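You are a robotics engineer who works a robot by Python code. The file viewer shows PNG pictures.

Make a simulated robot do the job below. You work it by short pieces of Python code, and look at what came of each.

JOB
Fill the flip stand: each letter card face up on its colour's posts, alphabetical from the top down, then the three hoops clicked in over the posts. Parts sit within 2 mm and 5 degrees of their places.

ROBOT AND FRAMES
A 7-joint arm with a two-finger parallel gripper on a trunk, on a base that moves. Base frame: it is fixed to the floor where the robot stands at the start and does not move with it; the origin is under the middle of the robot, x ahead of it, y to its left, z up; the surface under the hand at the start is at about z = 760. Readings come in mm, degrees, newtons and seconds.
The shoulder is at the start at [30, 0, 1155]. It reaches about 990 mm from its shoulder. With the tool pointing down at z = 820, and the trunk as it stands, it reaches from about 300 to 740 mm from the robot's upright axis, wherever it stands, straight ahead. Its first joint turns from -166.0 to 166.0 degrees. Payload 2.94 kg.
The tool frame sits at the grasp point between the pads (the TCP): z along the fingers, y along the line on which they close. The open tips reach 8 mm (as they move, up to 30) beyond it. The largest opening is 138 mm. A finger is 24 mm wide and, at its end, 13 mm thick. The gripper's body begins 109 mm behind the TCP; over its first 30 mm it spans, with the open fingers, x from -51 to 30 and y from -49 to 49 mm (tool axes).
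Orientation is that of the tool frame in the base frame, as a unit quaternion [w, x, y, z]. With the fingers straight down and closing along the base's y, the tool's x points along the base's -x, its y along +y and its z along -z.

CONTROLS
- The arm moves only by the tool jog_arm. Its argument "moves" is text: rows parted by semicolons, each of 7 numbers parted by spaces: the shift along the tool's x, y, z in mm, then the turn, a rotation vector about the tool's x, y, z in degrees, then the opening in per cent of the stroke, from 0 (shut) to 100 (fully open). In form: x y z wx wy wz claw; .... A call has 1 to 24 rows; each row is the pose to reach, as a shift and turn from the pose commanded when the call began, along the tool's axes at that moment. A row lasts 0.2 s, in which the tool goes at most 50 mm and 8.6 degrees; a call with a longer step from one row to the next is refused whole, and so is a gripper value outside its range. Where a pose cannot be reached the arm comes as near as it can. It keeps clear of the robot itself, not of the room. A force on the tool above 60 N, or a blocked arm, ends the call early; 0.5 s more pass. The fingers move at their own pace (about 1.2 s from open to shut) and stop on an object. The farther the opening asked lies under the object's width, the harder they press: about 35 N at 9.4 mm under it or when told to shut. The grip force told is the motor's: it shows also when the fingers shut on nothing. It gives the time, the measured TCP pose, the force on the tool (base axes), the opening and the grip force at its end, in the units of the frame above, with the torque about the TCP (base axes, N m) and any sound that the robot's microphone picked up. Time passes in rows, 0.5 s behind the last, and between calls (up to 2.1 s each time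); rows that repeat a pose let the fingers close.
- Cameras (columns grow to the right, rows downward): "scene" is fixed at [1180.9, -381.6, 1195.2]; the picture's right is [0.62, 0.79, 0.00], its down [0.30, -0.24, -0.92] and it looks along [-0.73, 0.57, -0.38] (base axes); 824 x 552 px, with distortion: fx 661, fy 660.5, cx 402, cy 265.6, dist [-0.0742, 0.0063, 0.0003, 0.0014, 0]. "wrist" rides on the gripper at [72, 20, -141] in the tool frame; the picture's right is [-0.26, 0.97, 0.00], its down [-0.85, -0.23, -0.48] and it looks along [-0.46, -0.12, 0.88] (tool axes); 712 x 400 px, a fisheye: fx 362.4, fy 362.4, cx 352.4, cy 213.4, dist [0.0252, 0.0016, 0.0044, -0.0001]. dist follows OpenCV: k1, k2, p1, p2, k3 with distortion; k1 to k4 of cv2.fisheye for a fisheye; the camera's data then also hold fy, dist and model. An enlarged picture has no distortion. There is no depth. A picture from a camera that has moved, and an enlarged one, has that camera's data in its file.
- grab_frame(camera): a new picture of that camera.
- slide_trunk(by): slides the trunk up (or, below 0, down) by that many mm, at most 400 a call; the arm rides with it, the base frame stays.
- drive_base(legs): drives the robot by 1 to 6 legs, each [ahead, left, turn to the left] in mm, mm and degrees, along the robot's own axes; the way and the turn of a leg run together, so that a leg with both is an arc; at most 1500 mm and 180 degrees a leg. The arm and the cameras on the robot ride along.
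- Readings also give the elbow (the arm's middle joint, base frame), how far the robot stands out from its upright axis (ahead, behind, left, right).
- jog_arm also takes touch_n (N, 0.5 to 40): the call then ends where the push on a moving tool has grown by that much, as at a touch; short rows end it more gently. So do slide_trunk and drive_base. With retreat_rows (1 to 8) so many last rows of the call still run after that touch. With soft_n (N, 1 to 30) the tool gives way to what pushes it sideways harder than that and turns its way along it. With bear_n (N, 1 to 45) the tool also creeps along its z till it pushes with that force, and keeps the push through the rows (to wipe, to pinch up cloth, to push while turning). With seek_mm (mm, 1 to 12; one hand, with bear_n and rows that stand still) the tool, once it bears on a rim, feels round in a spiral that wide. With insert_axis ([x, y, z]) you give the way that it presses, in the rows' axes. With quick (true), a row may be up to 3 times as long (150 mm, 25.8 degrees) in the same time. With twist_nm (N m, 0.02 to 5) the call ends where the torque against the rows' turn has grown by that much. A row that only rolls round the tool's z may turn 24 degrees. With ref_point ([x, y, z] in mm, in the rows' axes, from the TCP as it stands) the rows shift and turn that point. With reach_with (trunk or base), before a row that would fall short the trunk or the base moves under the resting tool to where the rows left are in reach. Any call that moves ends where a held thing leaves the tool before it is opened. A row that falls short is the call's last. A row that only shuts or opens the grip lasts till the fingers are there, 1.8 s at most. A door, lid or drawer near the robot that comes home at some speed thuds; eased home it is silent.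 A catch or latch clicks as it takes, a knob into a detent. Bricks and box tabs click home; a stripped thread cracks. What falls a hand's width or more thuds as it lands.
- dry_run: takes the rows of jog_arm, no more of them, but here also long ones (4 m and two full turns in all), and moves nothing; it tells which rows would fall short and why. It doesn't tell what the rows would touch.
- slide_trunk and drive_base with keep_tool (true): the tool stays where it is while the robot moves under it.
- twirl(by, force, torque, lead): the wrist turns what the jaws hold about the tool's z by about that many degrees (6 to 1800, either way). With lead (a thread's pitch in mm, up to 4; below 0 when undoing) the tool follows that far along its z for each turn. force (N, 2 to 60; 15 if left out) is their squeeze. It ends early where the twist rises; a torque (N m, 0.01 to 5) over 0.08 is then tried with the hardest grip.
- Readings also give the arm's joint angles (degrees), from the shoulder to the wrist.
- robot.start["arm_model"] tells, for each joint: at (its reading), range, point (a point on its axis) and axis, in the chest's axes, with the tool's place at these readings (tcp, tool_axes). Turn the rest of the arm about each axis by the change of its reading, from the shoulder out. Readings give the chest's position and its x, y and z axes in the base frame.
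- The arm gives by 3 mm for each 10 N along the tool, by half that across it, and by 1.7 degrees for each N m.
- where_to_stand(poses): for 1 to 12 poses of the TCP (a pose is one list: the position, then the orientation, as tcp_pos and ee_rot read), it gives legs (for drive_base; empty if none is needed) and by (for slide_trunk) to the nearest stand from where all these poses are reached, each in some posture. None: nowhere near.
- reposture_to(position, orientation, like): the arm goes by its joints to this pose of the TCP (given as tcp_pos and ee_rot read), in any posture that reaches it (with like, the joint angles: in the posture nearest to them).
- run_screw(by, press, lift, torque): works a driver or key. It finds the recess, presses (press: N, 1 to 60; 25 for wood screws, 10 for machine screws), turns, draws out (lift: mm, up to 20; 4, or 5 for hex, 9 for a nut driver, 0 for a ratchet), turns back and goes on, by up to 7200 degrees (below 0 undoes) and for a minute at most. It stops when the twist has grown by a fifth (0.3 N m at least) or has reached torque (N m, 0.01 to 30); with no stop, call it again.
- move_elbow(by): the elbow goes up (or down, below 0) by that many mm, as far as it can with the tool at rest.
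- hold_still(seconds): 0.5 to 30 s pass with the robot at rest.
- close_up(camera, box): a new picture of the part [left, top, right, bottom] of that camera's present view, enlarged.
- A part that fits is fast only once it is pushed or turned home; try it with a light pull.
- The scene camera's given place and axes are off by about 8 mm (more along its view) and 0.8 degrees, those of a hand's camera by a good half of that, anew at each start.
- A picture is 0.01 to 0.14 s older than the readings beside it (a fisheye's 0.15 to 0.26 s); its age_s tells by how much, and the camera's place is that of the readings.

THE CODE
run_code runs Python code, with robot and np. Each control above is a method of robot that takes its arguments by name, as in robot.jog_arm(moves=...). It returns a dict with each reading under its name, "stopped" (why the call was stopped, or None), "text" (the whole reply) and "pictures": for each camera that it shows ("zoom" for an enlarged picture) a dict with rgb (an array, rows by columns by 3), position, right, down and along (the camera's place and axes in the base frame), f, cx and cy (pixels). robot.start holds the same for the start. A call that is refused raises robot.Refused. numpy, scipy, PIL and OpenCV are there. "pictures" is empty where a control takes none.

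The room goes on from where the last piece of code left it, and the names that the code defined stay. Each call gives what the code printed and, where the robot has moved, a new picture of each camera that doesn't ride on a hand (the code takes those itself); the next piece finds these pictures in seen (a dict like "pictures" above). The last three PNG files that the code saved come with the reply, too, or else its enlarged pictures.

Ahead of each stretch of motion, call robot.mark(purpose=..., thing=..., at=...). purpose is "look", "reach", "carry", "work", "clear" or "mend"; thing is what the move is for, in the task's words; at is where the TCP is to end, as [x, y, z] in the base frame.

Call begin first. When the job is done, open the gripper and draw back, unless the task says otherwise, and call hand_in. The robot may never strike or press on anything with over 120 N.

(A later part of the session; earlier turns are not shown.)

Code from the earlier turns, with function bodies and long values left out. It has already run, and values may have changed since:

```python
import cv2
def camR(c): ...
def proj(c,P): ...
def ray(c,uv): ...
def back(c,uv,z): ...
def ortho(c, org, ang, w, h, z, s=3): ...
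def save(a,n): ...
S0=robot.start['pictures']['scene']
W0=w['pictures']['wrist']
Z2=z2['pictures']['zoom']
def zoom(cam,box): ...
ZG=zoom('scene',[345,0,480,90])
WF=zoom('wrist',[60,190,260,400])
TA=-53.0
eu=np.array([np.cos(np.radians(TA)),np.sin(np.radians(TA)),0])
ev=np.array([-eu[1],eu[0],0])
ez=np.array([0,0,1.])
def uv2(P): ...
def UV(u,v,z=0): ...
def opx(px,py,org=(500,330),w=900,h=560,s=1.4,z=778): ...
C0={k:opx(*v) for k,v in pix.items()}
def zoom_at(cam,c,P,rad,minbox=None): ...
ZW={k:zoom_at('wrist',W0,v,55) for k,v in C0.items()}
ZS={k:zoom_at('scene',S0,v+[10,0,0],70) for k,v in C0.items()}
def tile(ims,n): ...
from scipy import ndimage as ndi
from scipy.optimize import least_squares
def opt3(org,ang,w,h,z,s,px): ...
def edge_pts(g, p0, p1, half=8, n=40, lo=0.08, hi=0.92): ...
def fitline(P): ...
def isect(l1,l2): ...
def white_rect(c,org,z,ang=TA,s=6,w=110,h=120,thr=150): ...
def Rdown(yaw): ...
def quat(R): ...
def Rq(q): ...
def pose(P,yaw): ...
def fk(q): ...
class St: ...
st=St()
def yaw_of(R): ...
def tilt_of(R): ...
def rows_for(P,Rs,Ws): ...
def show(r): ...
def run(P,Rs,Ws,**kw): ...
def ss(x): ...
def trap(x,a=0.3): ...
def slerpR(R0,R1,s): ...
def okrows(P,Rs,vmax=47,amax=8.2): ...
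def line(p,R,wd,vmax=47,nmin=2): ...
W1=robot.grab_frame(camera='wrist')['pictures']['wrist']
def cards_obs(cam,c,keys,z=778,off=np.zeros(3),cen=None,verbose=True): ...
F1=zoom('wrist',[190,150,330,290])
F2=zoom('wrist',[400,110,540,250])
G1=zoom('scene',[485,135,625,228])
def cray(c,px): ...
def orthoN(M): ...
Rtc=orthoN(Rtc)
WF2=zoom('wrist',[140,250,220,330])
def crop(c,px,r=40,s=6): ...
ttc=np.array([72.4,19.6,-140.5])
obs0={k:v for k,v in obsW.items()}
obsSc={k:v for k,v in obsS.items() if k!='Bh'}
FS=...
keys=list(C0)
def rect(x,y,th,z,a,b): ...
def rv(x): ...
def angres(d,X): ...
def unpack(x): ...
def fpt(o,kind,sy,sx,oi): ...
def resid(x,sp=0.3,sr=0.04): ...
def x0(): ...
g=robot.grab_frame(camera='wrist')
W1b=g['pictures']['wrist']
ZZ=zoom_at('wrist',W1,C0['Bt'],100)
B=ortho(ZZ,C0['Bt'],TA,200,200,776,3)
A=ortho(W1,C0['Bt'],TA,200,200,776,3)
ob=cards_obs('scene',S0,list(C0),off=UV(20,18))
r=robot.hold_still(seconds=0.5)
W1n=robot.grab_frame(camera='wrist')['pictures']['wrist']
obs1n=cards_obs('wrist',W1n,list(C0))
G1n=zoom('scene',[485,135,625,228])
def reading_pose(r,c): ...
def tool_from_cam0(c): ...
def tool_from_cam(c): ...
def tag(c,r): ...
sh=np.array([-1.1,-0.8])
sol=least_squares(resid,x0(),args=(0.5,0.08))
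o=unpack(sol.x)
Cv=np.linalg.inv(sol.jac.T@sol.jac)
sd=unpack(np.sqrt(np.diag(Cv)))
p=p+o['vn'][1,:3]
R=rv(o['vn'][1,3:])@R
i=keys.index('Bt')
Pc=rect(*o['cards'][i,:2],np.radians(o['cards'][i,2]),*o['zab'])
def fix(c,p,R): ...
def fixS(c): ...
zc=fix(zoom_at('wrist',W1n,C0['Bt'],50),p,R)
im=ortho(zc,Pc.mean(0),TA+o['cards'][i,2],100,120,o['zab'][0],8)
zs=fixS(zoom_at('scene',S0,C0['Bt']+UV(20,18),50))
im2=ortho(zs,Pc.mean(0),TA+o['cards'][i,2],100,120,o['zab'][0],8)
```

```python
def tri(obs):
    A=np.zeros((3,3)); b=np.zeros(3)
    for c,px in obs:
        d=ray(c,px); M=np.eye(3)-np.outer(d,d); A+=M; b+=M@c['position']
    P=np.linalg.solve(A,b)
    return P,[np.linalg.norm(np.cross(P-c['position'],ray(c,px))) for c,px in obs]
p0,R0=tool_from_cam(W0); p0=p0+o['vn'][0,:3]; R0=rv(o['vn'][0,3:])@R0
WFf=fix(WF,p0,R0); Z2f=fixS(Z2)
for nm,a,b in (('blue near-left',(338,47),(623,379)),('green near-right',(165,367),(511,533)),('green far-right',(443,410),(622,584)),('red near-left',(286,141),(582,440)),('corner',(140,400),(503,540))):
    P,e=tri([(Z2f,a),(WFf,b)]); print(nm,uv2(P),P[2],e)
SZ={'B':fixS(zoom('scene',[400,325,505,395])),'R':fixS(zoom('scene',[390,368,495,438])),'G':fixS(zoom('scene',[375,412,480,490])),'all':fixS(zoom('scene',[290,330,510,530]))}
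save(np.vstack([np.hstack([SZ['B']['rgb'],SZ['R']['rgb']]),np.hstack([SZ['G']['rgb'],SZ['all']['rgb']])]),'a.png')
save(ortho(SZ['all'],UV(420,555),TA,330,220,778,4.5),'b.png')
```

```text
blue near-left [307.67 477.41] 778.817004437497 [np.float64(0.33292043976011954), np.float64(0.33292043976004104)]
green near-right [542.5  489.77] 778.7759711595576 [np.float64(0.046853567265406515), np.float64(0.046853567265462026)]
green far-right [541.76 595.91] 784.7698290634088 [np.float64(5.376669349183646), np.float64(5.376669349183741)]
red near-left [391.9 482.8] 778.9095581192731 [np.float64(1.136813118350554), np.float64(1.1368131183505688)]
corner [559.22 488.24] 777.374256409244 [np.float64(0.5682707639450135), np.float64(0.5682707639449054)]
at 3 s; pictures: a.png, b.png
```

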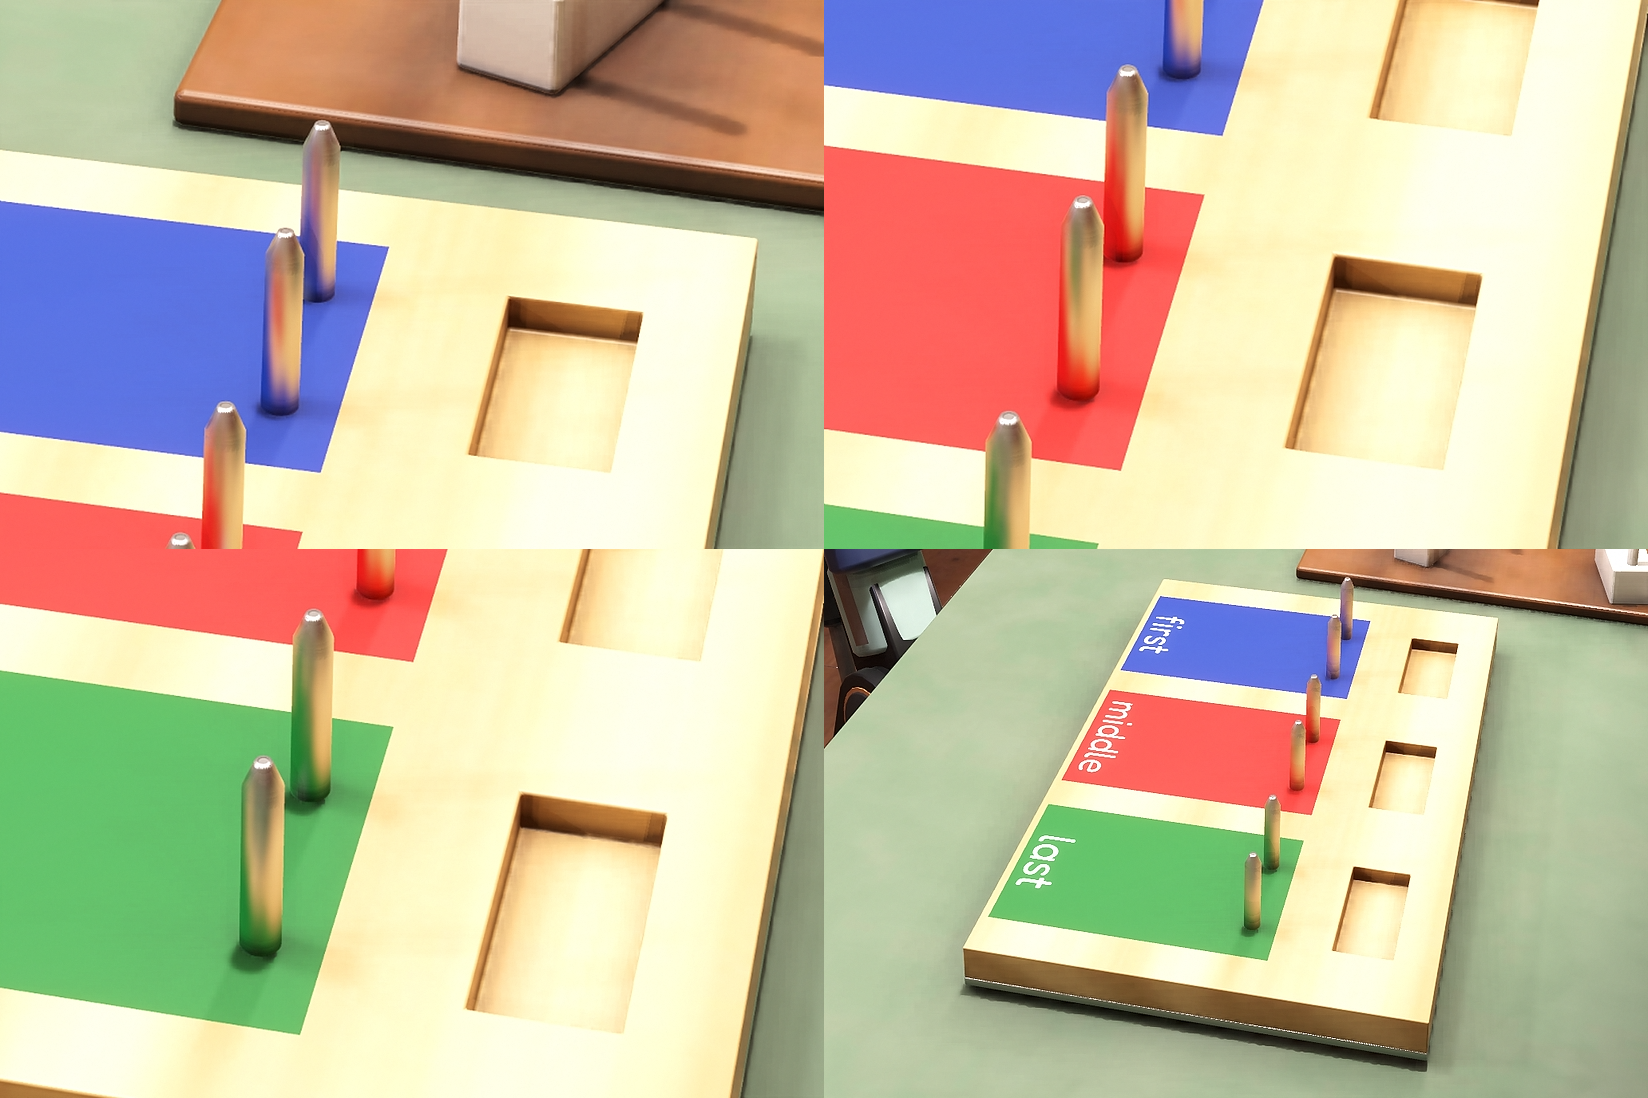

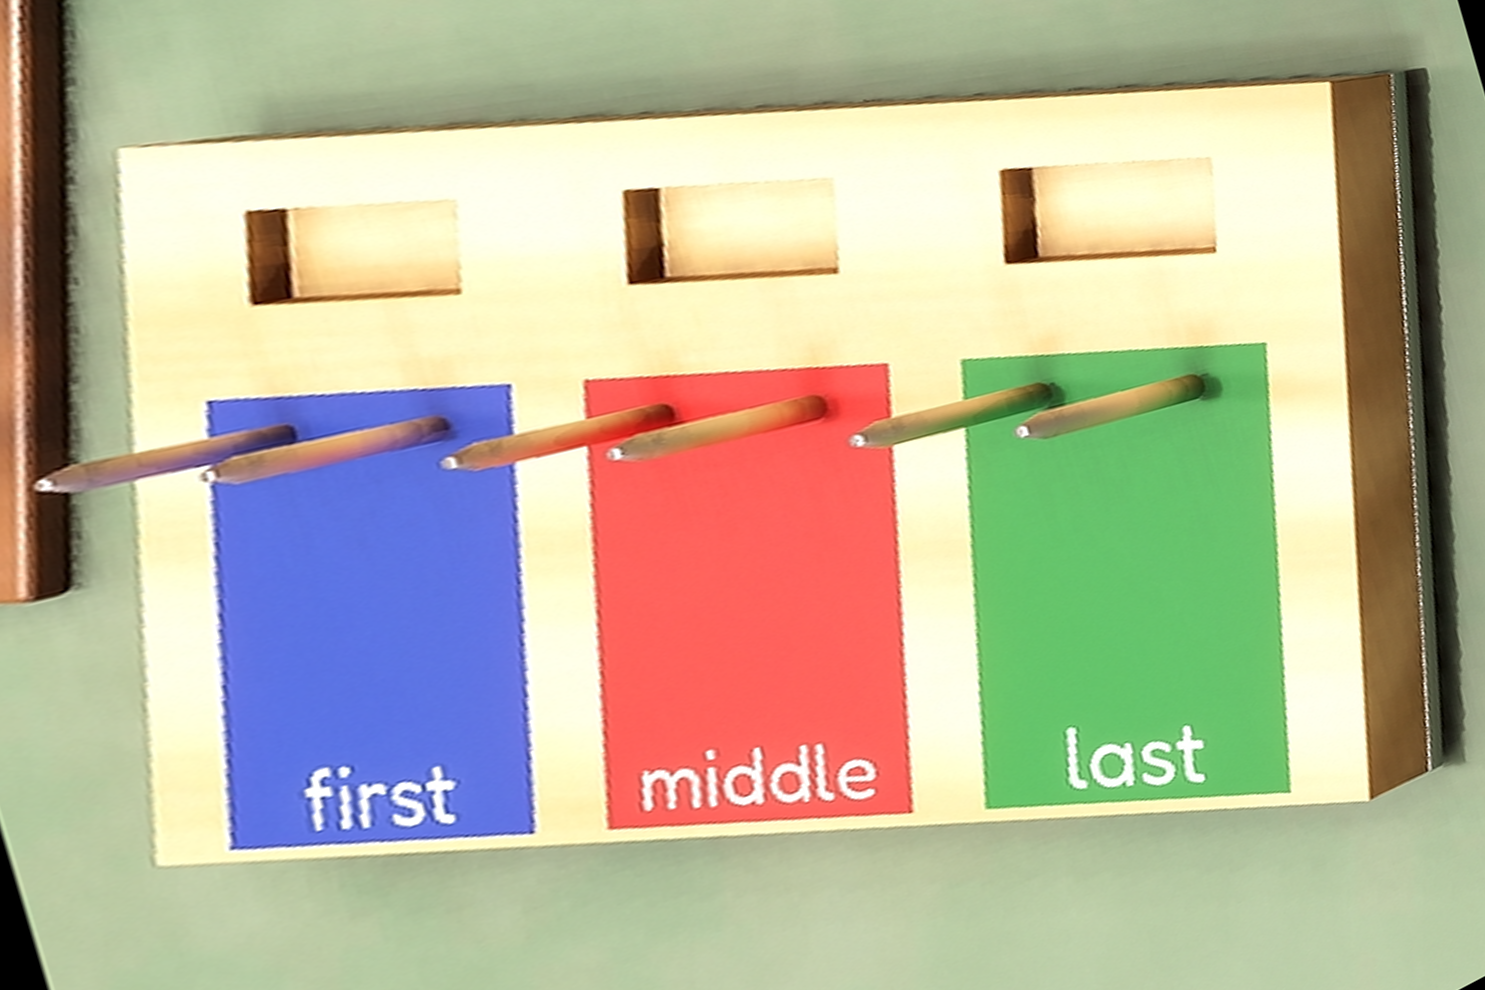

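```python
LM={'B':dict(tip=[(322,125),(285,232)],fld=[(390,246),(321,473)],pk=[(509,296),(643,312),(611,472),(468,454)],base=[(318.5,291),(280,403)]),
'R':dict(tip=[(304,70),(259,201)],fld=[(380,195),(297,471)],pk=[(509,255),(658,274),(621,469),(461,448)],base=[(299.5,250),(254.5,389)]),
'G':dict(tip=[(313,65),(263,212)],fld=[(393,177),(300,486)],pk=[(520,243),(667,265),(624,484),(465,460)],base=[(310.5,240),(260.5,392)])}
def SP(s,x,y,z=0):
    # stand frame: origin between red posts on the top face
    c_,s_=np.cos(np.radians(s[2])),np.sin(np.radians(s[2]))
    return UV(s[0]+c_*x-s_*y,s[1]+s_*x+c_*y,s[3]+z)
def sres(x):
    s=[x[0],x[1],x[2],778.8]; pitch,hs,H,fw,fy,pw,py0,py1=x[3:]; res=[]
    for j,k in zip((-1,0,1),'BRG'):
        c=SZ[k]; X=j*pitch
        res.append(proj(c,[SP(s,X-hs,0,H),SP(s,X+hs,0,H)])-LM[k]['tip'])
        res.append((proj(c,[SP(s,X-hs,0,0),SP(s,X+hs,0,0)])-LM[k]['base'])*[1,.3])
        res.append(proj(c,[SP(s,X-fw,fy),SP(s,X+fw,fy)])-LM[k]['fld'])
        res.append(proj(c,[SP(s,X-pw,py0),SP(s,X-pw,py1),SP(s,X+pw,py1),SP(s,X+pw,py0)])-LM[k]['pk'])
    return np.concatenate(res).ravel()
so=least_squares(sres,[420,575,3,84,17,30,34,9,23,30,50]); print(so.x, np.abs(so.fun).max())
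stand=np.array([so.x[0],so.x[1],so.x[2],778.8])
c=SZ['G']; 
for px in ((522,278),(662,296)): 
    pass
def zheight(c,px,P):
    f=lambda z: proj(c,[P[0],P[1],z[0]])-np.array(px); return least_squares(f,[P[2]]).x[0]
print('pocket floor',zheight(c,(520,276),SP(stand,84-so.x[8],so.x[9])))
print('post dia',np.linalg.norm(SP(stand,101,0,15)-c['position'])*43/c['f'], 'taper start',zheight(c,(263,240),SP(stand,101,0)))
print('near field',back(SZ['all'],[(335,47),(165,367)],778.8), uv2(back(SZ['all'],[(335,47),(165,367)],778.8)))
print('stand bottom',zheight(SZ['all'],(141,437),back(SZ['all'],(140,400),778.8)))
E=back(fix(W0,p0,R0),[(380,0),(283,143),(205,267)],760); print('table edge',uv2(E), uv2(back(fixS(S0),[[128,550],[424,196]],760)))
```

```text
[420.44 573.97   3.12  83.86  16.96  29.98  33.92   8.94  23.45  29.33  50.55] 2.1743333265610545
pocket floor 773.140919543927
post dia 6.037285661608366 taper start 804.4430773456168
near field [[ 565.83   40.75  778.8 ]
 [ 717.61 -138.35  778.8 ]] [[307.98 476.42]
 [542.36 489.85]]
stand bottom 762.9909950119347
table edge [[-281.34  359.  ]
 [ -55.25  372.45]
 [ 209.93  379.  ]] [[ 671.28  377.34]
 [-445.03  362.52]]
at 3 s; pictures: none, as the robot has not moved
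```

```python
_rect0=rect
Rm_=Rtc@rv(o['mr']); tm_=ttc+o['mt']; CAL=o
ZC=float(o['zab'][0]); WA,WB_=56.0,57.36
MAP={k:np.array(c_) for k,c_ in zip(keys,o['cards'])}   # white centre u,v and angle
def card_centre(m):
    th=np.radians(m[2]); return UV(m[0]-8*np.sin(th),m[1]+8*np.cos(th),ZC)
def tipz(wd):
    L=68.; s=np.sin(np.radians(20.9))+(wd-86)/2/L
    return 24.3+L*(np.sqrt(1-s*s)-np.cos(np.radians(20.9)))
print([round(tipz(x),1) for x in (138,86,79,56,46,0)])
def toolcam(c):
    d=dict(c); d['position']=tm_.copy(); d['right'],d['down'],d['along']=Rm_.T; d['cx']=c['cx']-.5; d['cy']=c['cy']-.5; return d
def descend(p,R,wd,n,fxy=0.6):
    t=np.arange(1,n+1)/n; d=np.asarray(p)-st.p
    sz=1-(1-ss(t))**1.4
    P=st.p+np.c_[np.outer(ss(t/fxy),d[:2]),sz*d[2]]
    return P,slerpR(st.R,R,ss(t/fxy)),np.full(n,float(wd))
st.e=p-st.p; print('track',uv2(st.e),st.e[2])
G=card_centre(MAP['Bt']); G[2]=ZC-4.2+tipz(79)
print(G)
robot.mark(purpose='reach',thing='blue letter card t',at=[float(x) for x in G])
r=run(*descend(G-st.e,Rdown(TA+MAP['Bt'][2]+0.07),86,7))
Wg=tag(robot.grab_frame(camera='wrist')['pictures']['wrist'],r); save(Wg['rgb'],'a.png')
print(Wg['tp'][0]-G)
q=proj(fixS(S0),G-[0,0,20]); Zs=zoom('scene',[q[0]-68,q[1]-50,q[0]+68,q[1]+40]); save(Zs['rgb'],'b.png')
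save(zoom('wrist',[200,70,490,330])['rgb'],'c.png')
```

```text
[np.float64(6.6), np.float64(24.3), np.float64(25.5), np.float64(28.1), np.float64(28.6), np.float64(26.1)]
track [-1.28 -2.36] 0.4326728985263344
[477.59 484.81 799.94]
t 4.8 uv [-98.17 675.62] z 798.1 yaw -52.05 tilt [-0.05 -0.15] | cmd err [ 0.32  0.08 -1.41] | F [-0.1, 0.2, -0.8] w 85.8 ff 0.0 stop None
[ 2.88  0.06 -1.6 ]
at 5 s; pictures: scene, a.png, b.png, c.png
```

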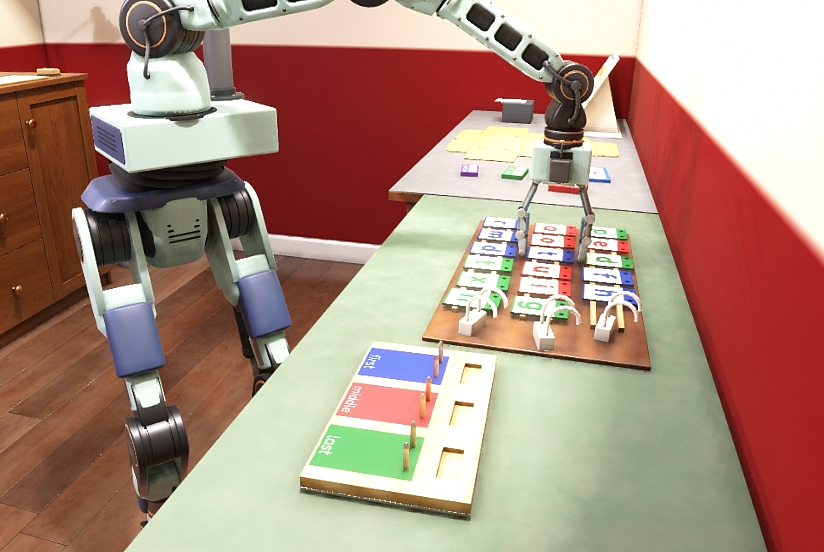

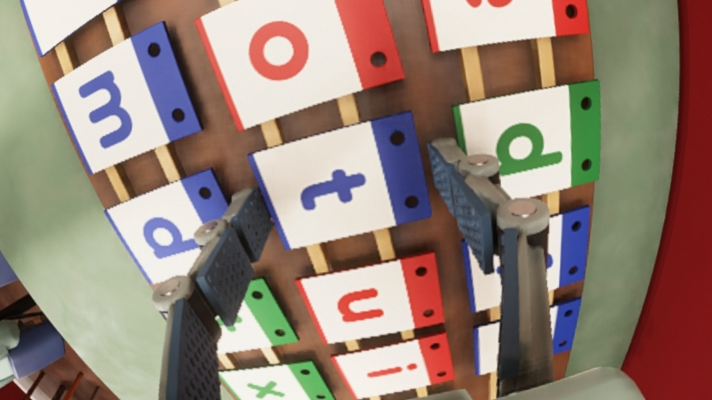

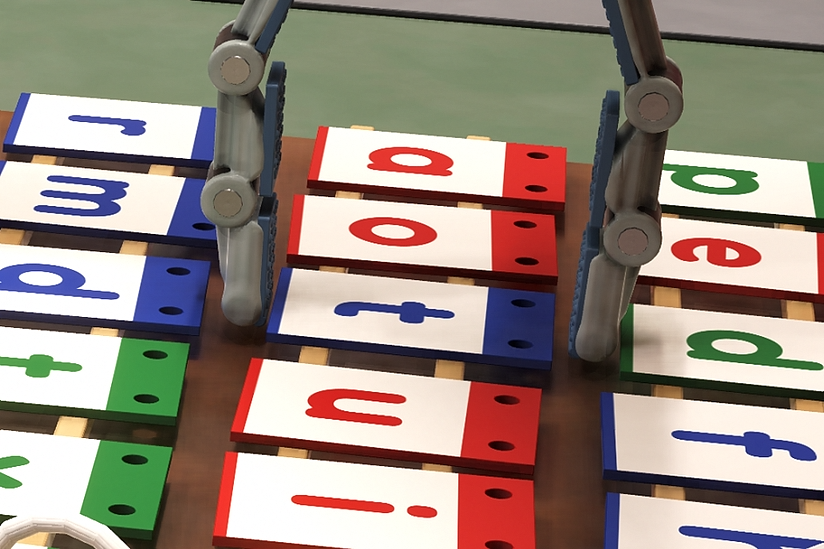

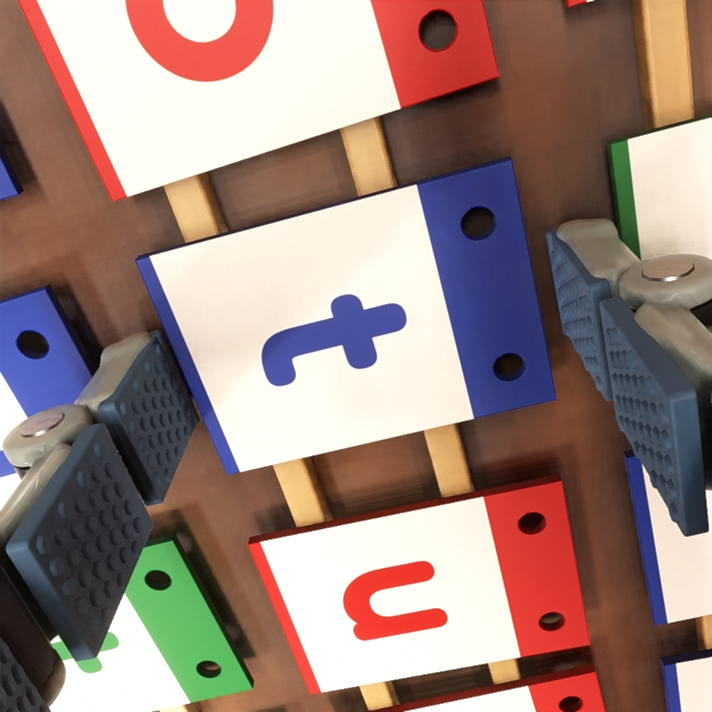

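```python
def wcam(c,p,R):
    d=dict(c); d['position']=p+R@tm_; d['right'],d['down'],d['along']=(R@Rm_).T; d['cx']=c['cx']-.5; d['cy']=c['cy']-.5; return d
def wzoom(p,R,pts,pad=4):
    q=proj(wcam(W0,p,R),pts); l,t=q.min(0)-pad; r_,b=q.max(0)+pad
    return wcam(zoom('wrist',[max(l,0),max(t,0),min(r_,712),min(b,400)]),p,R)
def see_card(p,R,m,z,tol=.5):
    # white rectangle near map pose m at height z -> rays in tool frame
    P4=rect(m[0],m[1],np.radians(m[2]),z,WA+14,WB_+14); q=proj(wcam(W0,p,R),rect(m[0],m[1],np.radians(m[2]),z,WA,WB_))
    if q[:,0].min()<0 or q[:,1].min()<-15 or q[:,0].max()>712 or q[:,1].max()>400: return None
    zc=wzoom(p,R,P4)
    try: r_=white_rect(zc,P4.mean(0),z,ang=TA+m[2],w=84,h=86,thr=125)
    except Exception as e: return None
    if r_ is None: return None
    P=r_[0]; sd=np.linalg.norm(P-np.roll(P,-1,0),axis=1)
    if not(abs(sd[0]-sd[2])<tol and abs(sd[1]-sd[3])<tol and abs(sd[1]/sd[0]-1.0245)<.024*tol and r_[1]<.08 and r_[2]>=14 and abs(sd[0]-56)<4): return None
    d=(P-zc['position'])@R; return d/np.linalg.norm(d,axis=1,keepdims=True)
def card_from_rays(d,p,R,free_tilt=False):
    # pose (u,v,angle,z[,tilts]) of the white rectangle in the base frame
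    dw=d@R.T; cp=p+R@tm_
    def model(x):
        P=rect(x[0],x[1],np.radians(x[2]),x[3],WA,WB_)
        if free_tilt: m=P.mean(0); P=m+(P-m)@rv(x[4]*eu+x[5]*ev).T
        return P
    P0=cp+dw*((ZC-cp[2])/dw[:,2])[:,None]; sc=WA/np.linalg.norm(P0[0]-P0[1]); P0=cp+(P0-cp)*sc; m=P0.mean(0)
    e=uv2(P0[1]-P0[0]); xi=[*uv2(m),np.degrees(np.arctan2(e[1],e[0])),m[2]]+([0,0] if free_tilt else [])
    s=least_squares(lambda x: angres(dw,model(x)-cp)*1e3,xi); return s.x,np.abs(s.fun).max()
def locate(p,R,ks,verbose=True):
    ob={}
    for k in ks:
        d=see_card(p,R,MAP[k],ZC)
        if d is not None: ob[k]=d
    return ob
def refine(p,R,ob,sp=0.6,sr=0.08):
    def f(x):
        pp=p+x[:3]; RR=rv(x[3:])@R; res=[x[:3]/sp,x[3:]/sr]
        for k,d in ob.items():
            m=MAP[k]; res.append(angres(d,(rect(m[0],m[1],np.radians(m[2]),ZC,WA,WB_)-pp)@RR-tm_)/6e-4)
        return np.concatenate(res)
    s=least_squares(f,np.zeros(6),loss='soft_l1'); return p+s.x[:3],rv(s.x[3:])@R,s.x
pg,Rg=Wg['tp']; ob=locate(pg,Rg,list(MAP))
for k,d in ob.items():
    x,e=card_from_rays(d,pg,Rg); print(k,x,x[:3]-MAP[k],round(e,2),card_from_rays(d,pg,Rg,True)[0][3:])
pp,RR,x=refine(pg,Rg,ob); print('corr',uv2(x[:3]),x[2:], 'true-cmd',uv2(pp-st.p),(pp-st.p)[2])
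print('card in tool',(card_centre(MAP['Bt'])-pp)@RR)
```

```text
Bm [-172.23  568.04    0.58  776.03] [ 0.85  0.9  -0.  ] 0.07 [776.07   0.05  -0.04]
Bt [-98.83 666.14   0.91 776.36] [ 0.8   0.95 -0.01] 0.11 [776.34   0.07  -0.07]
Ru [-20.88 664.58   0.02 776.19] [ 0.92  0.91 -0.02] 0.17 [776.14   0.13  -0.1 ]
corr [-0.83 -0.91] [ 2.37 -0.    0.06  0.  ] true-cmd [-0.43 -0.93] 1.1987151885696221
card in tool [ 0.82 -1.35 22.1 ]
at 5 s; pictures: 123_zoom.png, 124_zoom.png, 125_zoom.png
```

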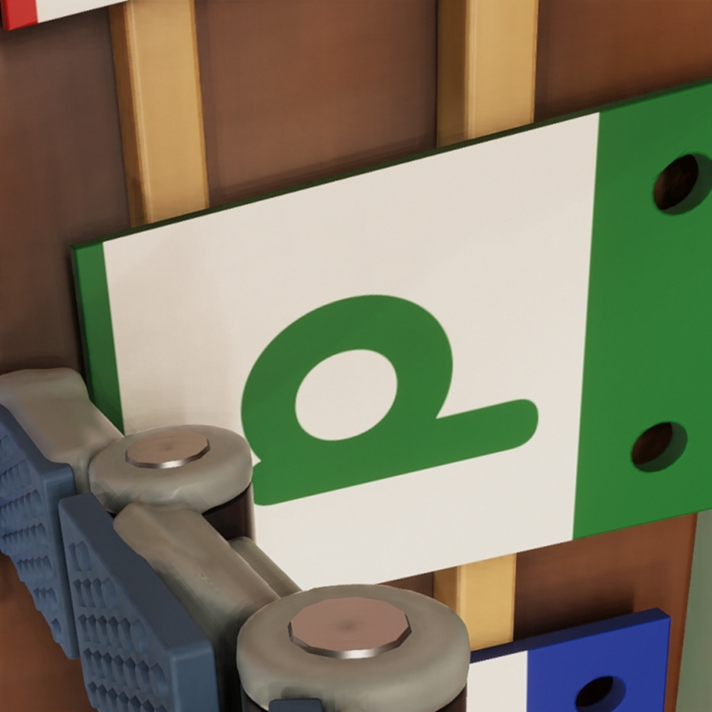

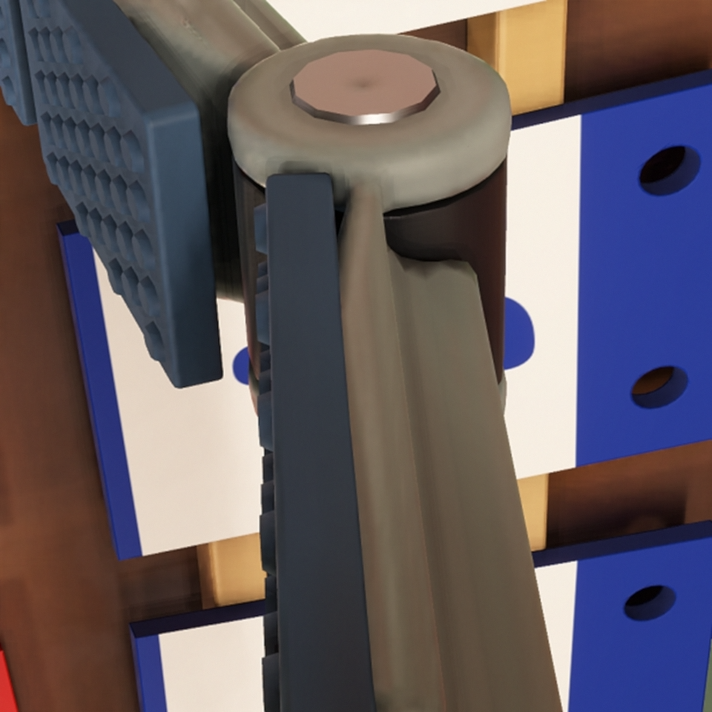

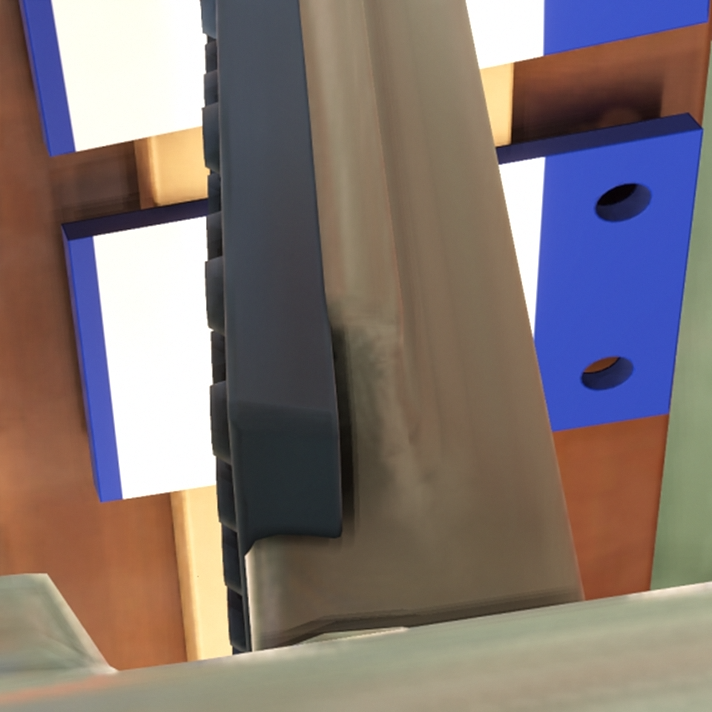

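```python
def look(r=None):
    r=r or st.r
    c=tag(robot.grab_frame(camera='wrist')['pictures']['wrist'],r); st.img=c; return c['tp']
P1=st.p-1.3*ev
r=run([P1]*3,[st.R]*3,[75.]*3)
pg,Rg=look(); ob=locate(pg,Rg,['Bm','Bt','Ru','Ro','Ri'])
for k,d in ob.items():
    x,e=card_from_rays(d,pg,Rg); print(k,x,x[:3]-MAP[k],round(e,2),card_from_rays(d,pg,Rg,True)[0][3:])
pp,RR,x=refine(pg,Rg,{k:v for k,v in ob.items() if k!='Bt'}); print('corr',uv2(x[:3]),x[2:], 'true-cmd',uv2(pp-st.p),(pp-st.p)[2])
x,e=card_from_rays(ob['Bt'],pp,RR); cc=card_centre(x); cc[2]=x[3]; print('card in tool',(cc-pp)@RR)
q=proj(fixS(S0),G-[0,0,20]); Zs=zoom('scene',[q[0]-68,q[1]-50,q[0]+68,q[1]+40]); save(Zs['rgb'],'b.png')
save(zoom('wrist',[200,70,490,330])['rgb'],'c.png')
```

```text
t 5.5 uv [-98.33 674.75] z 799.2 yaw -52.05 tilt [-0.05 -0.15] | cmd err [ 0.16  0.5  -0.31] | F [0.2, 0.1, 0.2] w 79.9 ff 15.7 stop None
Bm [-172.83  567.77    0.6   778.39] [0.24 0.64 0.01] 0.05 [778.4    0.01   0.02]
Bt [-99.24 666.49   1.08 778.47] [0.4  1.3  0.16] 0.22 [778.52   0.23  -0.01]
Ru [-21.44 664.27   0.04 778.23] [ 0.36  0.6  -0.01] 0.09 [778.21   0.08  -0.05]
Ri [ 47.74 665.85   2.83 778.15] [ 0.44  0.53 -0.02] 0.08 [778.15   0.07  -0.02]
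corr [-0.28 -0.6 ] [ 0.25 -0.03 -0.    0.01] true-cmd [-0.2  -0.38] 0.04992488237246562
card in tool [ 0.93  0.07 20.82]
at 6 s; pictures: scene, b.png, c.png
```

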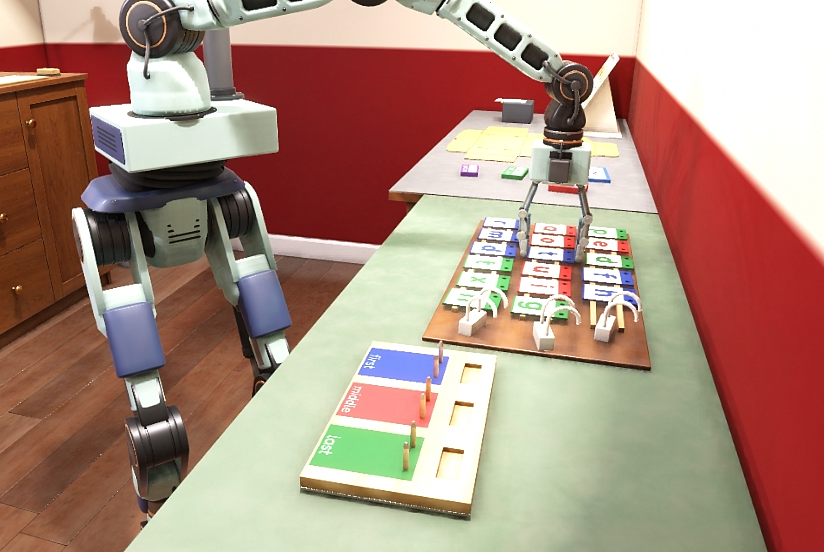

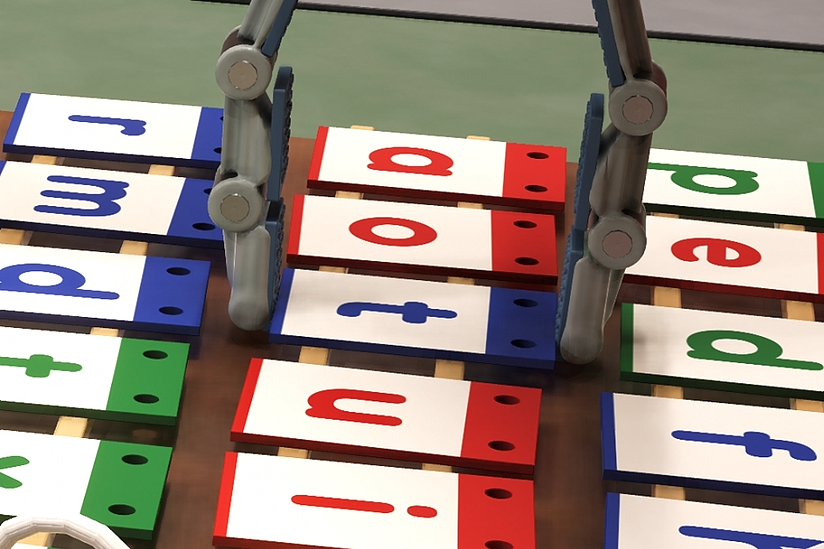

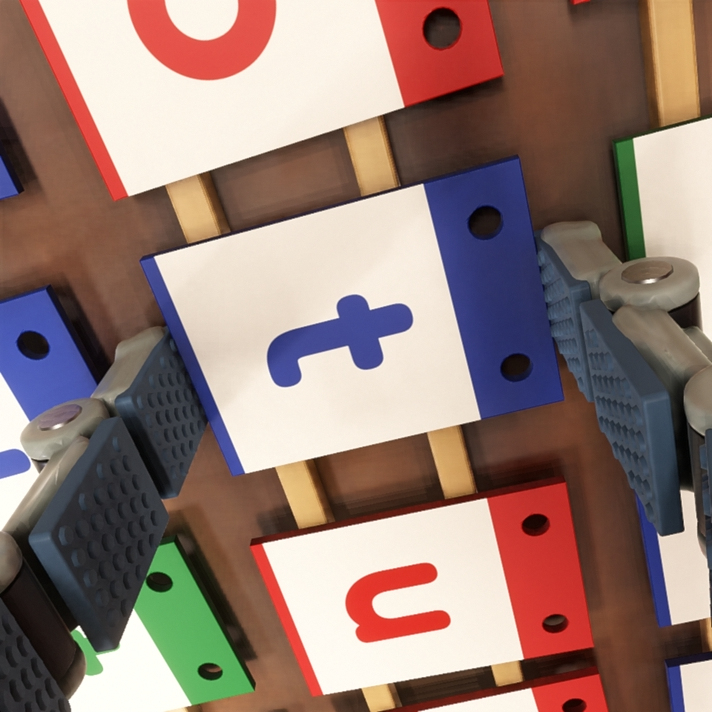

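```python
def bez(Pc,n=60):
    t=np.linspace(0,1,n)[:,None]; P=[np.asarray(p,float) for p in Pc]
    while len(P)>1: P=[(1-t)*a+t*b for a,b in zip(P,P[1:])]
    return P[0]
def arc(p1,R1,ztop,w1,h0=12,h1=6,r0=70,r1=70,vmax=232,a0=450,a1=260,hold=1,via=None,wfrom=0.0):
    p0=st.p; p1=np.asarray(p1,float); d=(p1-p0)*[1,1,0]; D=np.linalg.norm(d); d=d/D
    r0=min(r0,D/2); r1=min(r1,D/2); top=lambda p:np.array([p[0],p[1],ztop])
    A=p0+ez*min(h0,max(ztop-p0[2],0)); B=p1+ez*min(h1,max(ztop-p1[2],0))
    C=np.vstack([bez([p0,A],10),bez([A,top(p0),top(p0)+d*r0]),bez([top(p0)+d*r0,top(p1)-d*r1],30),bez([top(p1)-d*r1,top(p1),B]),bez([B,p1],10)])
    s=np.r_[0,np.cumsum(np.linalg.norm(np.diff(C,axis=0),axis=1)+1e-9)]; S=s[-1]
    g=np.linspace(0,S,2000); gm=(g[1:]+g[:-1])/2
    for k in range(40):
        v=np.minimum(vmax*0.95**k,np.minimum(np.sqrt(2*a0*gm),np.sqrt(2*a1*(S-gm))))
        tt=np.r_[0,np.cumsum(np.diff(g)/v)]; n=int(np.ceil(tt[-1]/.2))
        sg=np.interp(np.arange(1,n+1)/n*tt[-1],tt,g)
        P=np.stack([np.interp(sg,s,C[:,i]) for i in range(3)],1)
        fr=np.clip(((P-p0)@d)/D,0,1); Rs=slerpR(st.R,R1,fr)
        if okrows(P,Rs,49.5,8.5): break
    Ws=st.w+(w1-st.w)*np.clip((fr-wfrom)*2,0,1) if abs(w1-st.w)>0 else np.full(n,float(w1))
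    Ws=np.where(fr>max(wfrom,.05),w1,st.w)
    return np.vstack([P]+[P[-1:]]*hold),list(Rs)+[Rs[-1]]*hold,np.r_[Ws,[w1]*hold]
COL={'B':-84.,'R':0.,'G':84.}
def in_hand():
    pg,Rg=look()
    m=np.r_[uv2(pg-8*Rg[:,1]),yaw_of(Rg)-TA] if st.grip=='L' else np.r_[uv2(pg+8*Rg[:,0]),yaw_of(Rg)-TA-90]
    d=see_card(pg,Rg,m,pg[2]-21.,tol=1.2)
    x,e=card_from_rays(d,pg,Rg,True); c0=UV(x[0],x[1],x[3]); Rc=rv(x[4]*eu+x[5]*ev)@rv([0,0,x[2]])@np.array([eu,ev,ez]).T
    st.hp=(c0+8*Rc[:,1]-pg)@Rg; st.hR=Rg.T@Rc
    print('in hand',st.hp,'ang',x[2]-m[2],'tilt',x[4:],'fit',round(e,2))
def place_pose(col,ztop):
    Rc=rv([0,0,stand[2]])@np.array([eu,ev,ez]).T
    R=Rc@st.hR.T
    R=Rdown(yaw_of(R))
    hole=st.hp+31*st.hR[:,1]
    tgt=SP(stand,COL[col],0); tgt[2]=ztop
    return tgt-R@hole,R
st.grip='L'; in_hand()
PH,RH=place_pose('B',808.8+3+12)
pl=arc(PH,RH,878,st.w,r1=60); print(len(pl[0]),robot.dry_run(moves=rows_for(*pl))['text'])
robot.mark(purpose='carry',thing='blue letter card t',at=[float(PH[0]),float(PH[1]),805.0])
r=run(*pl); in_hand(); save(st.img['rgb'],'a.png')
q=proj(fixS(S0),PH-[0,0,35]); Zs=zoom('scene',[q[0]-80,q[1]-55,q[0]+80,q[1]+55]); save(Zs['rgb'],'b.png')
save(zoom('wrist',[190,60,560,400])['rgb'],'c.png')
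```

```text
in hand [ 0.95  0.02 20.86] ang 0.194203393681726 tilt [0.22 0.  ] fit 0.02
16 every row is in reach
t 9.0 uv [339.43 539.33] z 843.3 yaw -50.16 tilt [0.1  0.05] | cmd err [ 0.22  0.86 -1.18] | F [0.2, 0.7, 0.1] w 79.9 ff 15.6 stop None
in hand [ 0.97  0.06 20.73] ang 0.2177372327849043 tilt [ 0.39 -0.29] fit 0.04
at 9 s; pictures: scene, a.png, b.png, c.png
```

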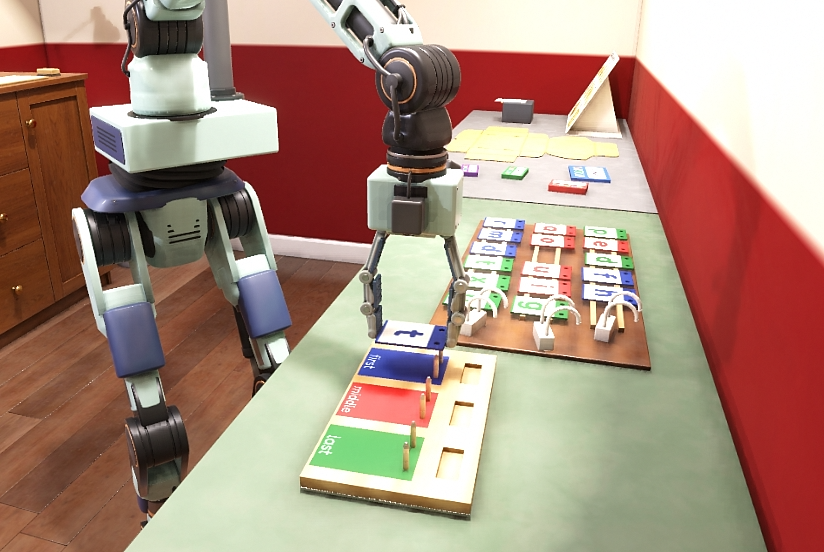

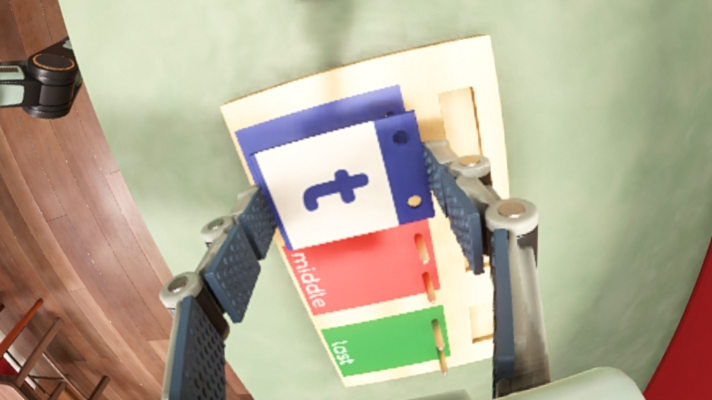

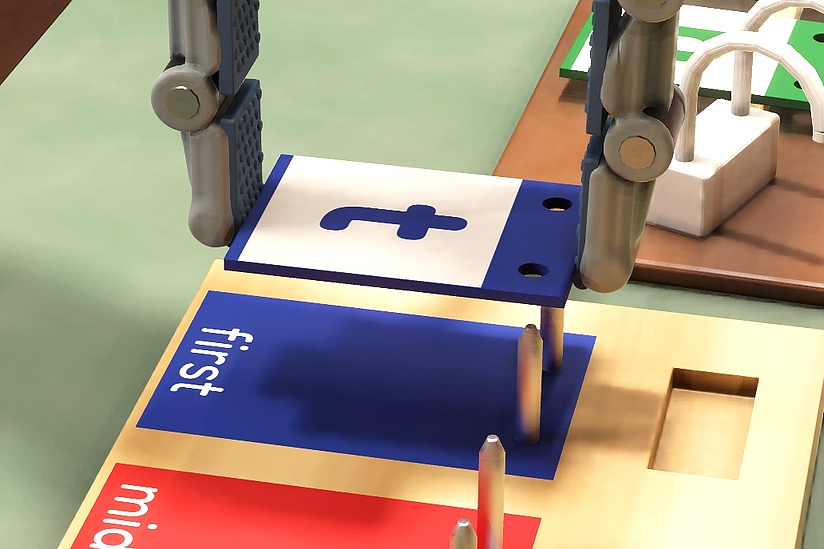

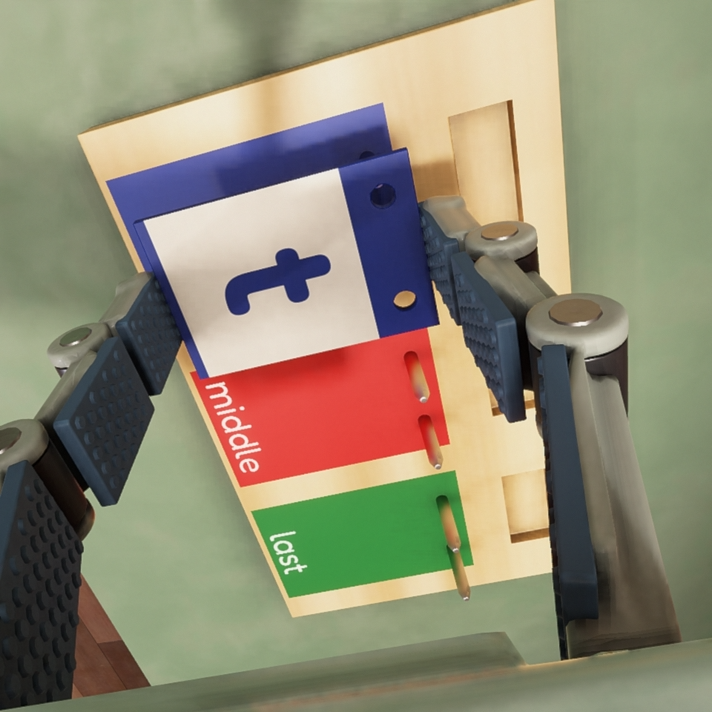

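```python
import time
def seg_obs(c,A,B,nrm,half=3.0,step=3.0,mask=None,thr=28):
    L=np.linalg.norm(B-A); ts=np.arange(-half,half+1e-6,.1); out=[]
    a=np.arange(2.5,L-2.4,step)/L
    Q=A+a[:,None]*(B-A); X=Q[:,None,:]+ts[None,:,None]*nrm
    q=proj(c,X); H,Wd=c['rgb'].shape[:2]
    im=c['rgb'].astype(np.float32)
    V=cv2.remap(im,q[...,0].astype(np.float32),q[...,1].astype(np.float32),cv2.INTER_LINEAR)
    for i in range(len(Q)):
        qq=q[i]
        if qq.min()<2 or qq[:,0].max()>Wd-3 or qq[:,1].max()>H-3: continue
        if mask is not None and mask[qq[:,1].astype(int),qq[:,0].astype(int)].any(): continue
        v=V[i]; dv=v[-6:].mean(0)-v[:6].mean(0)
        if np.linalg.norm(dv)<thr: continue
        s=v@dv/np.linalg.norm(dv); gr=ndi.gaussian_filter1d(s,2,order=1); j=gr.argmax()
        if j<4 or j>len(ts)-5: continue
        j0=max(j-7,0); j1=min(j+8,len(ts)); wt=np.maximum(gr[j0:j1]-.3*gr[j],0)
        if gr[j0:j1].sum()<0.6*np.linalg.norm(dv): continue
        out.append(Q[i]+(wt@ts[j0:j1]/wt.sum())*nrm)
    return np.array(out).reshape(-1,3)
def boxpts(x,y,z): return np.array([[a,b,c_] for a in x for b in y for c_ in z],float)
def occl(c,p,R,wd,held=True,extra=()):
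    m=np.zeros(c['rgb'].shape[:2],np.uint8); B=[]
    for s in(-1,1): B.append(p+boxpts((-15,15),(s*(wd/2-1),s*(wd/2+24)),(-62,tipz(wd)+1))@R.T)
    if held: B.append(p+(st.hp+boxpts((-29,29),(-41,41),(1,-4))@st.hR.T)@R.T)
    for P in B+list(extra):
        cv2.fillConvexPoly(m,cv2.convexHull(np.clip(proj(c,P),-5000,5000).astype(np.int32)),1)
    return m.astype(bool)
NST={'B':0,'R':0,'G':0}
def stand_segs():
    S=[]
    for X in(-84,0,84):
        S+=[((X-34,-91),(X-34,9)),((X+34,-91),(X+34,9)),((X-34,9),(X+34,9)),((X-34,-91),(X+34,-91))]
    return S
def stand_extra(s):
    ex=[]
    for k,X in COL.items():
        for dx in(-17,17): ex.append(np.array([SP(s,X+dx+a,b,z) for a,b,z in boxpts((-4,4),(-4,4),(0,31))]))
        if NST[k]: ex.append(np.array([SP(s,X+a,b,z) for a,b,z in boxpts((-30,30),(-72,10),(0,3*NST[k]+.5))]))
    return ex
def fit_stand(p,R,held=True,s0=None,draw=None,tilt=False):
    s=np.array(stand if s0 is None else s0,float)
    cs=[wzoom(p,R,np.array([SP(s,X+a,b) for a in(-40,40) for b in(-96,14)])) for X in(-84,0,84) if (lambda q:(q[:,1].max()>30)&(q[:,1].min()<370))(proj(wcam(W0,p,R),np.array([SP(s,X+a,b) for a in(-34,34) for b in(-91,9)])))]
    cp=p+R@tm_
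    for half in (3.5,1.6):
        O=[]
        for c in cs:
            mk=occl(c,p,R,st.r['width'],held,stand_extra(s))
            for a,b in stand_segs():
                A,B=SP(s,*a),SP(s,*b); n=np.cross(ez,B-A); n/=np.linalg.norm(n)
                for P in seg_obs(c,A,B,n,half,mask=mk): O.append(np.r_[P,0 if a[0]==b[0] else 1,a[0] if a[0]==b[0] else a[1]])
        O=np.array(O); D=O[:,:3]-cp
        def f(x):
            Dd=D@rv(x[4]*eu+x[5]*ev).T
            Q=uv2(cp+Dd*((x[3]-cp[2])/Dd[:,2])[:,None])-x[:2]; c_,s_=np.cos(np.radians(x[2])),np.sin(np.radians(x[2]))
            return np.r_[(np.where(O[:,3]==0,c_*Q[:,0]+s_*Q[:,1],-s_*Q[:,0]+c_*Q[:,1])-O[:,4])/.12,x[4:6]/(1 if tilt else 0.03)]
        so=least_squares(f,np.r_[s,0,0],loss='cauchy'); s=so.x[:4]
    rr=so.fun[:-2]*.12; good=np.abs(rr)<.3
    print('stand',so.x,'n',good[O[:,3]==0].sum(),good[O[:,3]==1].sum(),'of',len(O),'mad %.2f'%np.median(np.abs(rr)))
    if draw:
        c=wzoom(p,R,O[:,:3],20); im=c['rgb'].copy()
        for q,g in zip(proj(c,O[:,:3]),good): cv2.circle(im,(int(round(q[0])),int(round(q[1]))),2,(0,255,255) if g else (255,0,255),-1)
        save(im,draw)
    return s
def hole_err(p,R,s,col):
    H=p+(st.hp+np.array([[-17,31,-3],[17,31,-3]])@st.hR.T)@R.T
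    Pp=np.array([SP(s,COL[col]+a,0,30) for a in(-17,17)])
    return H-Pp
t0=time.time(); pg,Rg=st.img['tp']; print('model',stand,'read-cmd',uv2(pg-st.p),(pg-st.p)[2])
s1=fit_stand(pg,Rg,draw='a.png'); fit_stand(pg,Rg,tilt=True); E=hole_err(pg,Rg,s1,'B'); print(uv2(E),E[:,2],time.time()-t0)
Zsf=fixS(Zs); Hs=back(Zsf,[(557,204),(534,270)],s1[3]+30+E[0,2]+3+(stand[3]-s1[3])); print('scene holes - posts',uv2(Hs-np.array([SP(stand,-84+a,0) for a in(-17,17)])))
```

```text
model [420.44 573.97   3.12 778.8 ] read-cmd [0.02 0.28] -1.262417447053167
stand [420.49 574.18   3.03 777.79   0.05   0.1 ] n 177 147 of 324 mad 0.02
stand [420.48 574.21   3.03 777.77   0.06   0.11] n 177 147 of 324 mad 0.03
[[ 0.05 -0.02]
 [ 0.05  0.01]] [11.8  11.99] 8.676867485046387
scene holes - posts [[ 0.45  0.21]
 [-0.03  0.25]]
at 9 s; pictures: a.png
```

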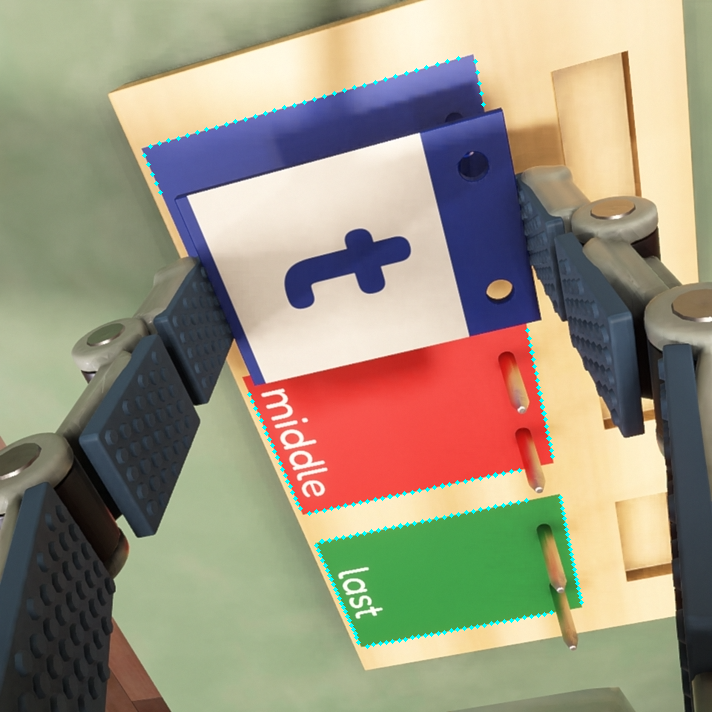

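```python
def lower(dvec,R=None,n=8,**kw):
    t=np.arange(1,n+1)/n; R=st.R if R is None else R
    P=st.p+np.c_[np.outer(ss(t/.25),dvec[:2]),trap(t,.15)*dvec[2]]
    return run(P,slerpR(st.R,R,ss(t/.25)),np.full(n,st.w),**kw)
r=lower(np.r_[-E.mean(0)[:2],-39.7],touch_n=4)
print(r['wrist_torque'])
in_hand(); pg,Rg=st.img['tp']; s2=fit_stand(pg,Rg); E=hole_err(pg,Rg,s2,'B'); print(uv2(E),E[:,2]+30)
q=proj(fixS(S0),SP(stand,-84,-31,15)); Zs=zoom('scene',[q[0]-70,q[1]-50,q[0]+70,q[1]+45]); save(Zs['rgb'],'b.png')
save(zoom('wrist',[220,70,480,290])['rgb'],'c.png')
```

```text
t 11.0 uv [338.02 538.63] z 819.1 yaw -50.16 tilt [0.26 0.01] | cmd err [-1.13  0.17 14.32] | F [0.7, -0.2, 0.5] w 79.9 ff 15.7 stop stopped in row 7: the force on the tool changed by as much as was asked; the commanded pose now lies on the row's line, as far along as the tool got
time: 11.0
tcp_pos: [633.6, 54.2, 819.1]
ee_rot: [0.002, 0.424, 0.906, -0.001]
wrist_force: [0.7, -0.2, 0.5]
wrist_torque: [0.03, 0.02, -0.03]
width: 79.9
finger_force: 15.7
joint angles: [4.1, 60.8, 15.7, 73.8, -18.8, 47.8, 66.6]
elbow: [359.0, -14.7, 1302.4]
joints allow a turn about the tool's z of: [150.0, -260.0]
trunk travel left (down, up): [-375.0, 79.0]
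robot x, y, heading: [1.3, -2.6, -0.2]
stands out: [689.0, 283.0, 283.0, 283.0]
chest position: [1.1, 0.0, 1154.9]
chest axes: [[1.0, 0.0, -0.0001], [0.0, 1.0, 0.0001], [0.0001, -0.0001, 1.0]]
stopped in row 7: the force on the tool changed by as much as was asked; the commanded pose now lies on the row's line, as far along as the tool got
[0.03, 0.02, -0.03]
in hand [ 0.97  0.06 20.76] ang 0.21379969212044836 tilt [ 0.3  -0.28] fit 0.03
stand [420.64 574.26   3.16 778.32  -0.02  -0.08] n 243 159 of 402 mad 0.03
[[-1.01 -0.41]
 [-1.   -0.5 ]] [16.94 17.11]
at 11 s; pictures: scene, b.png, c.png
```

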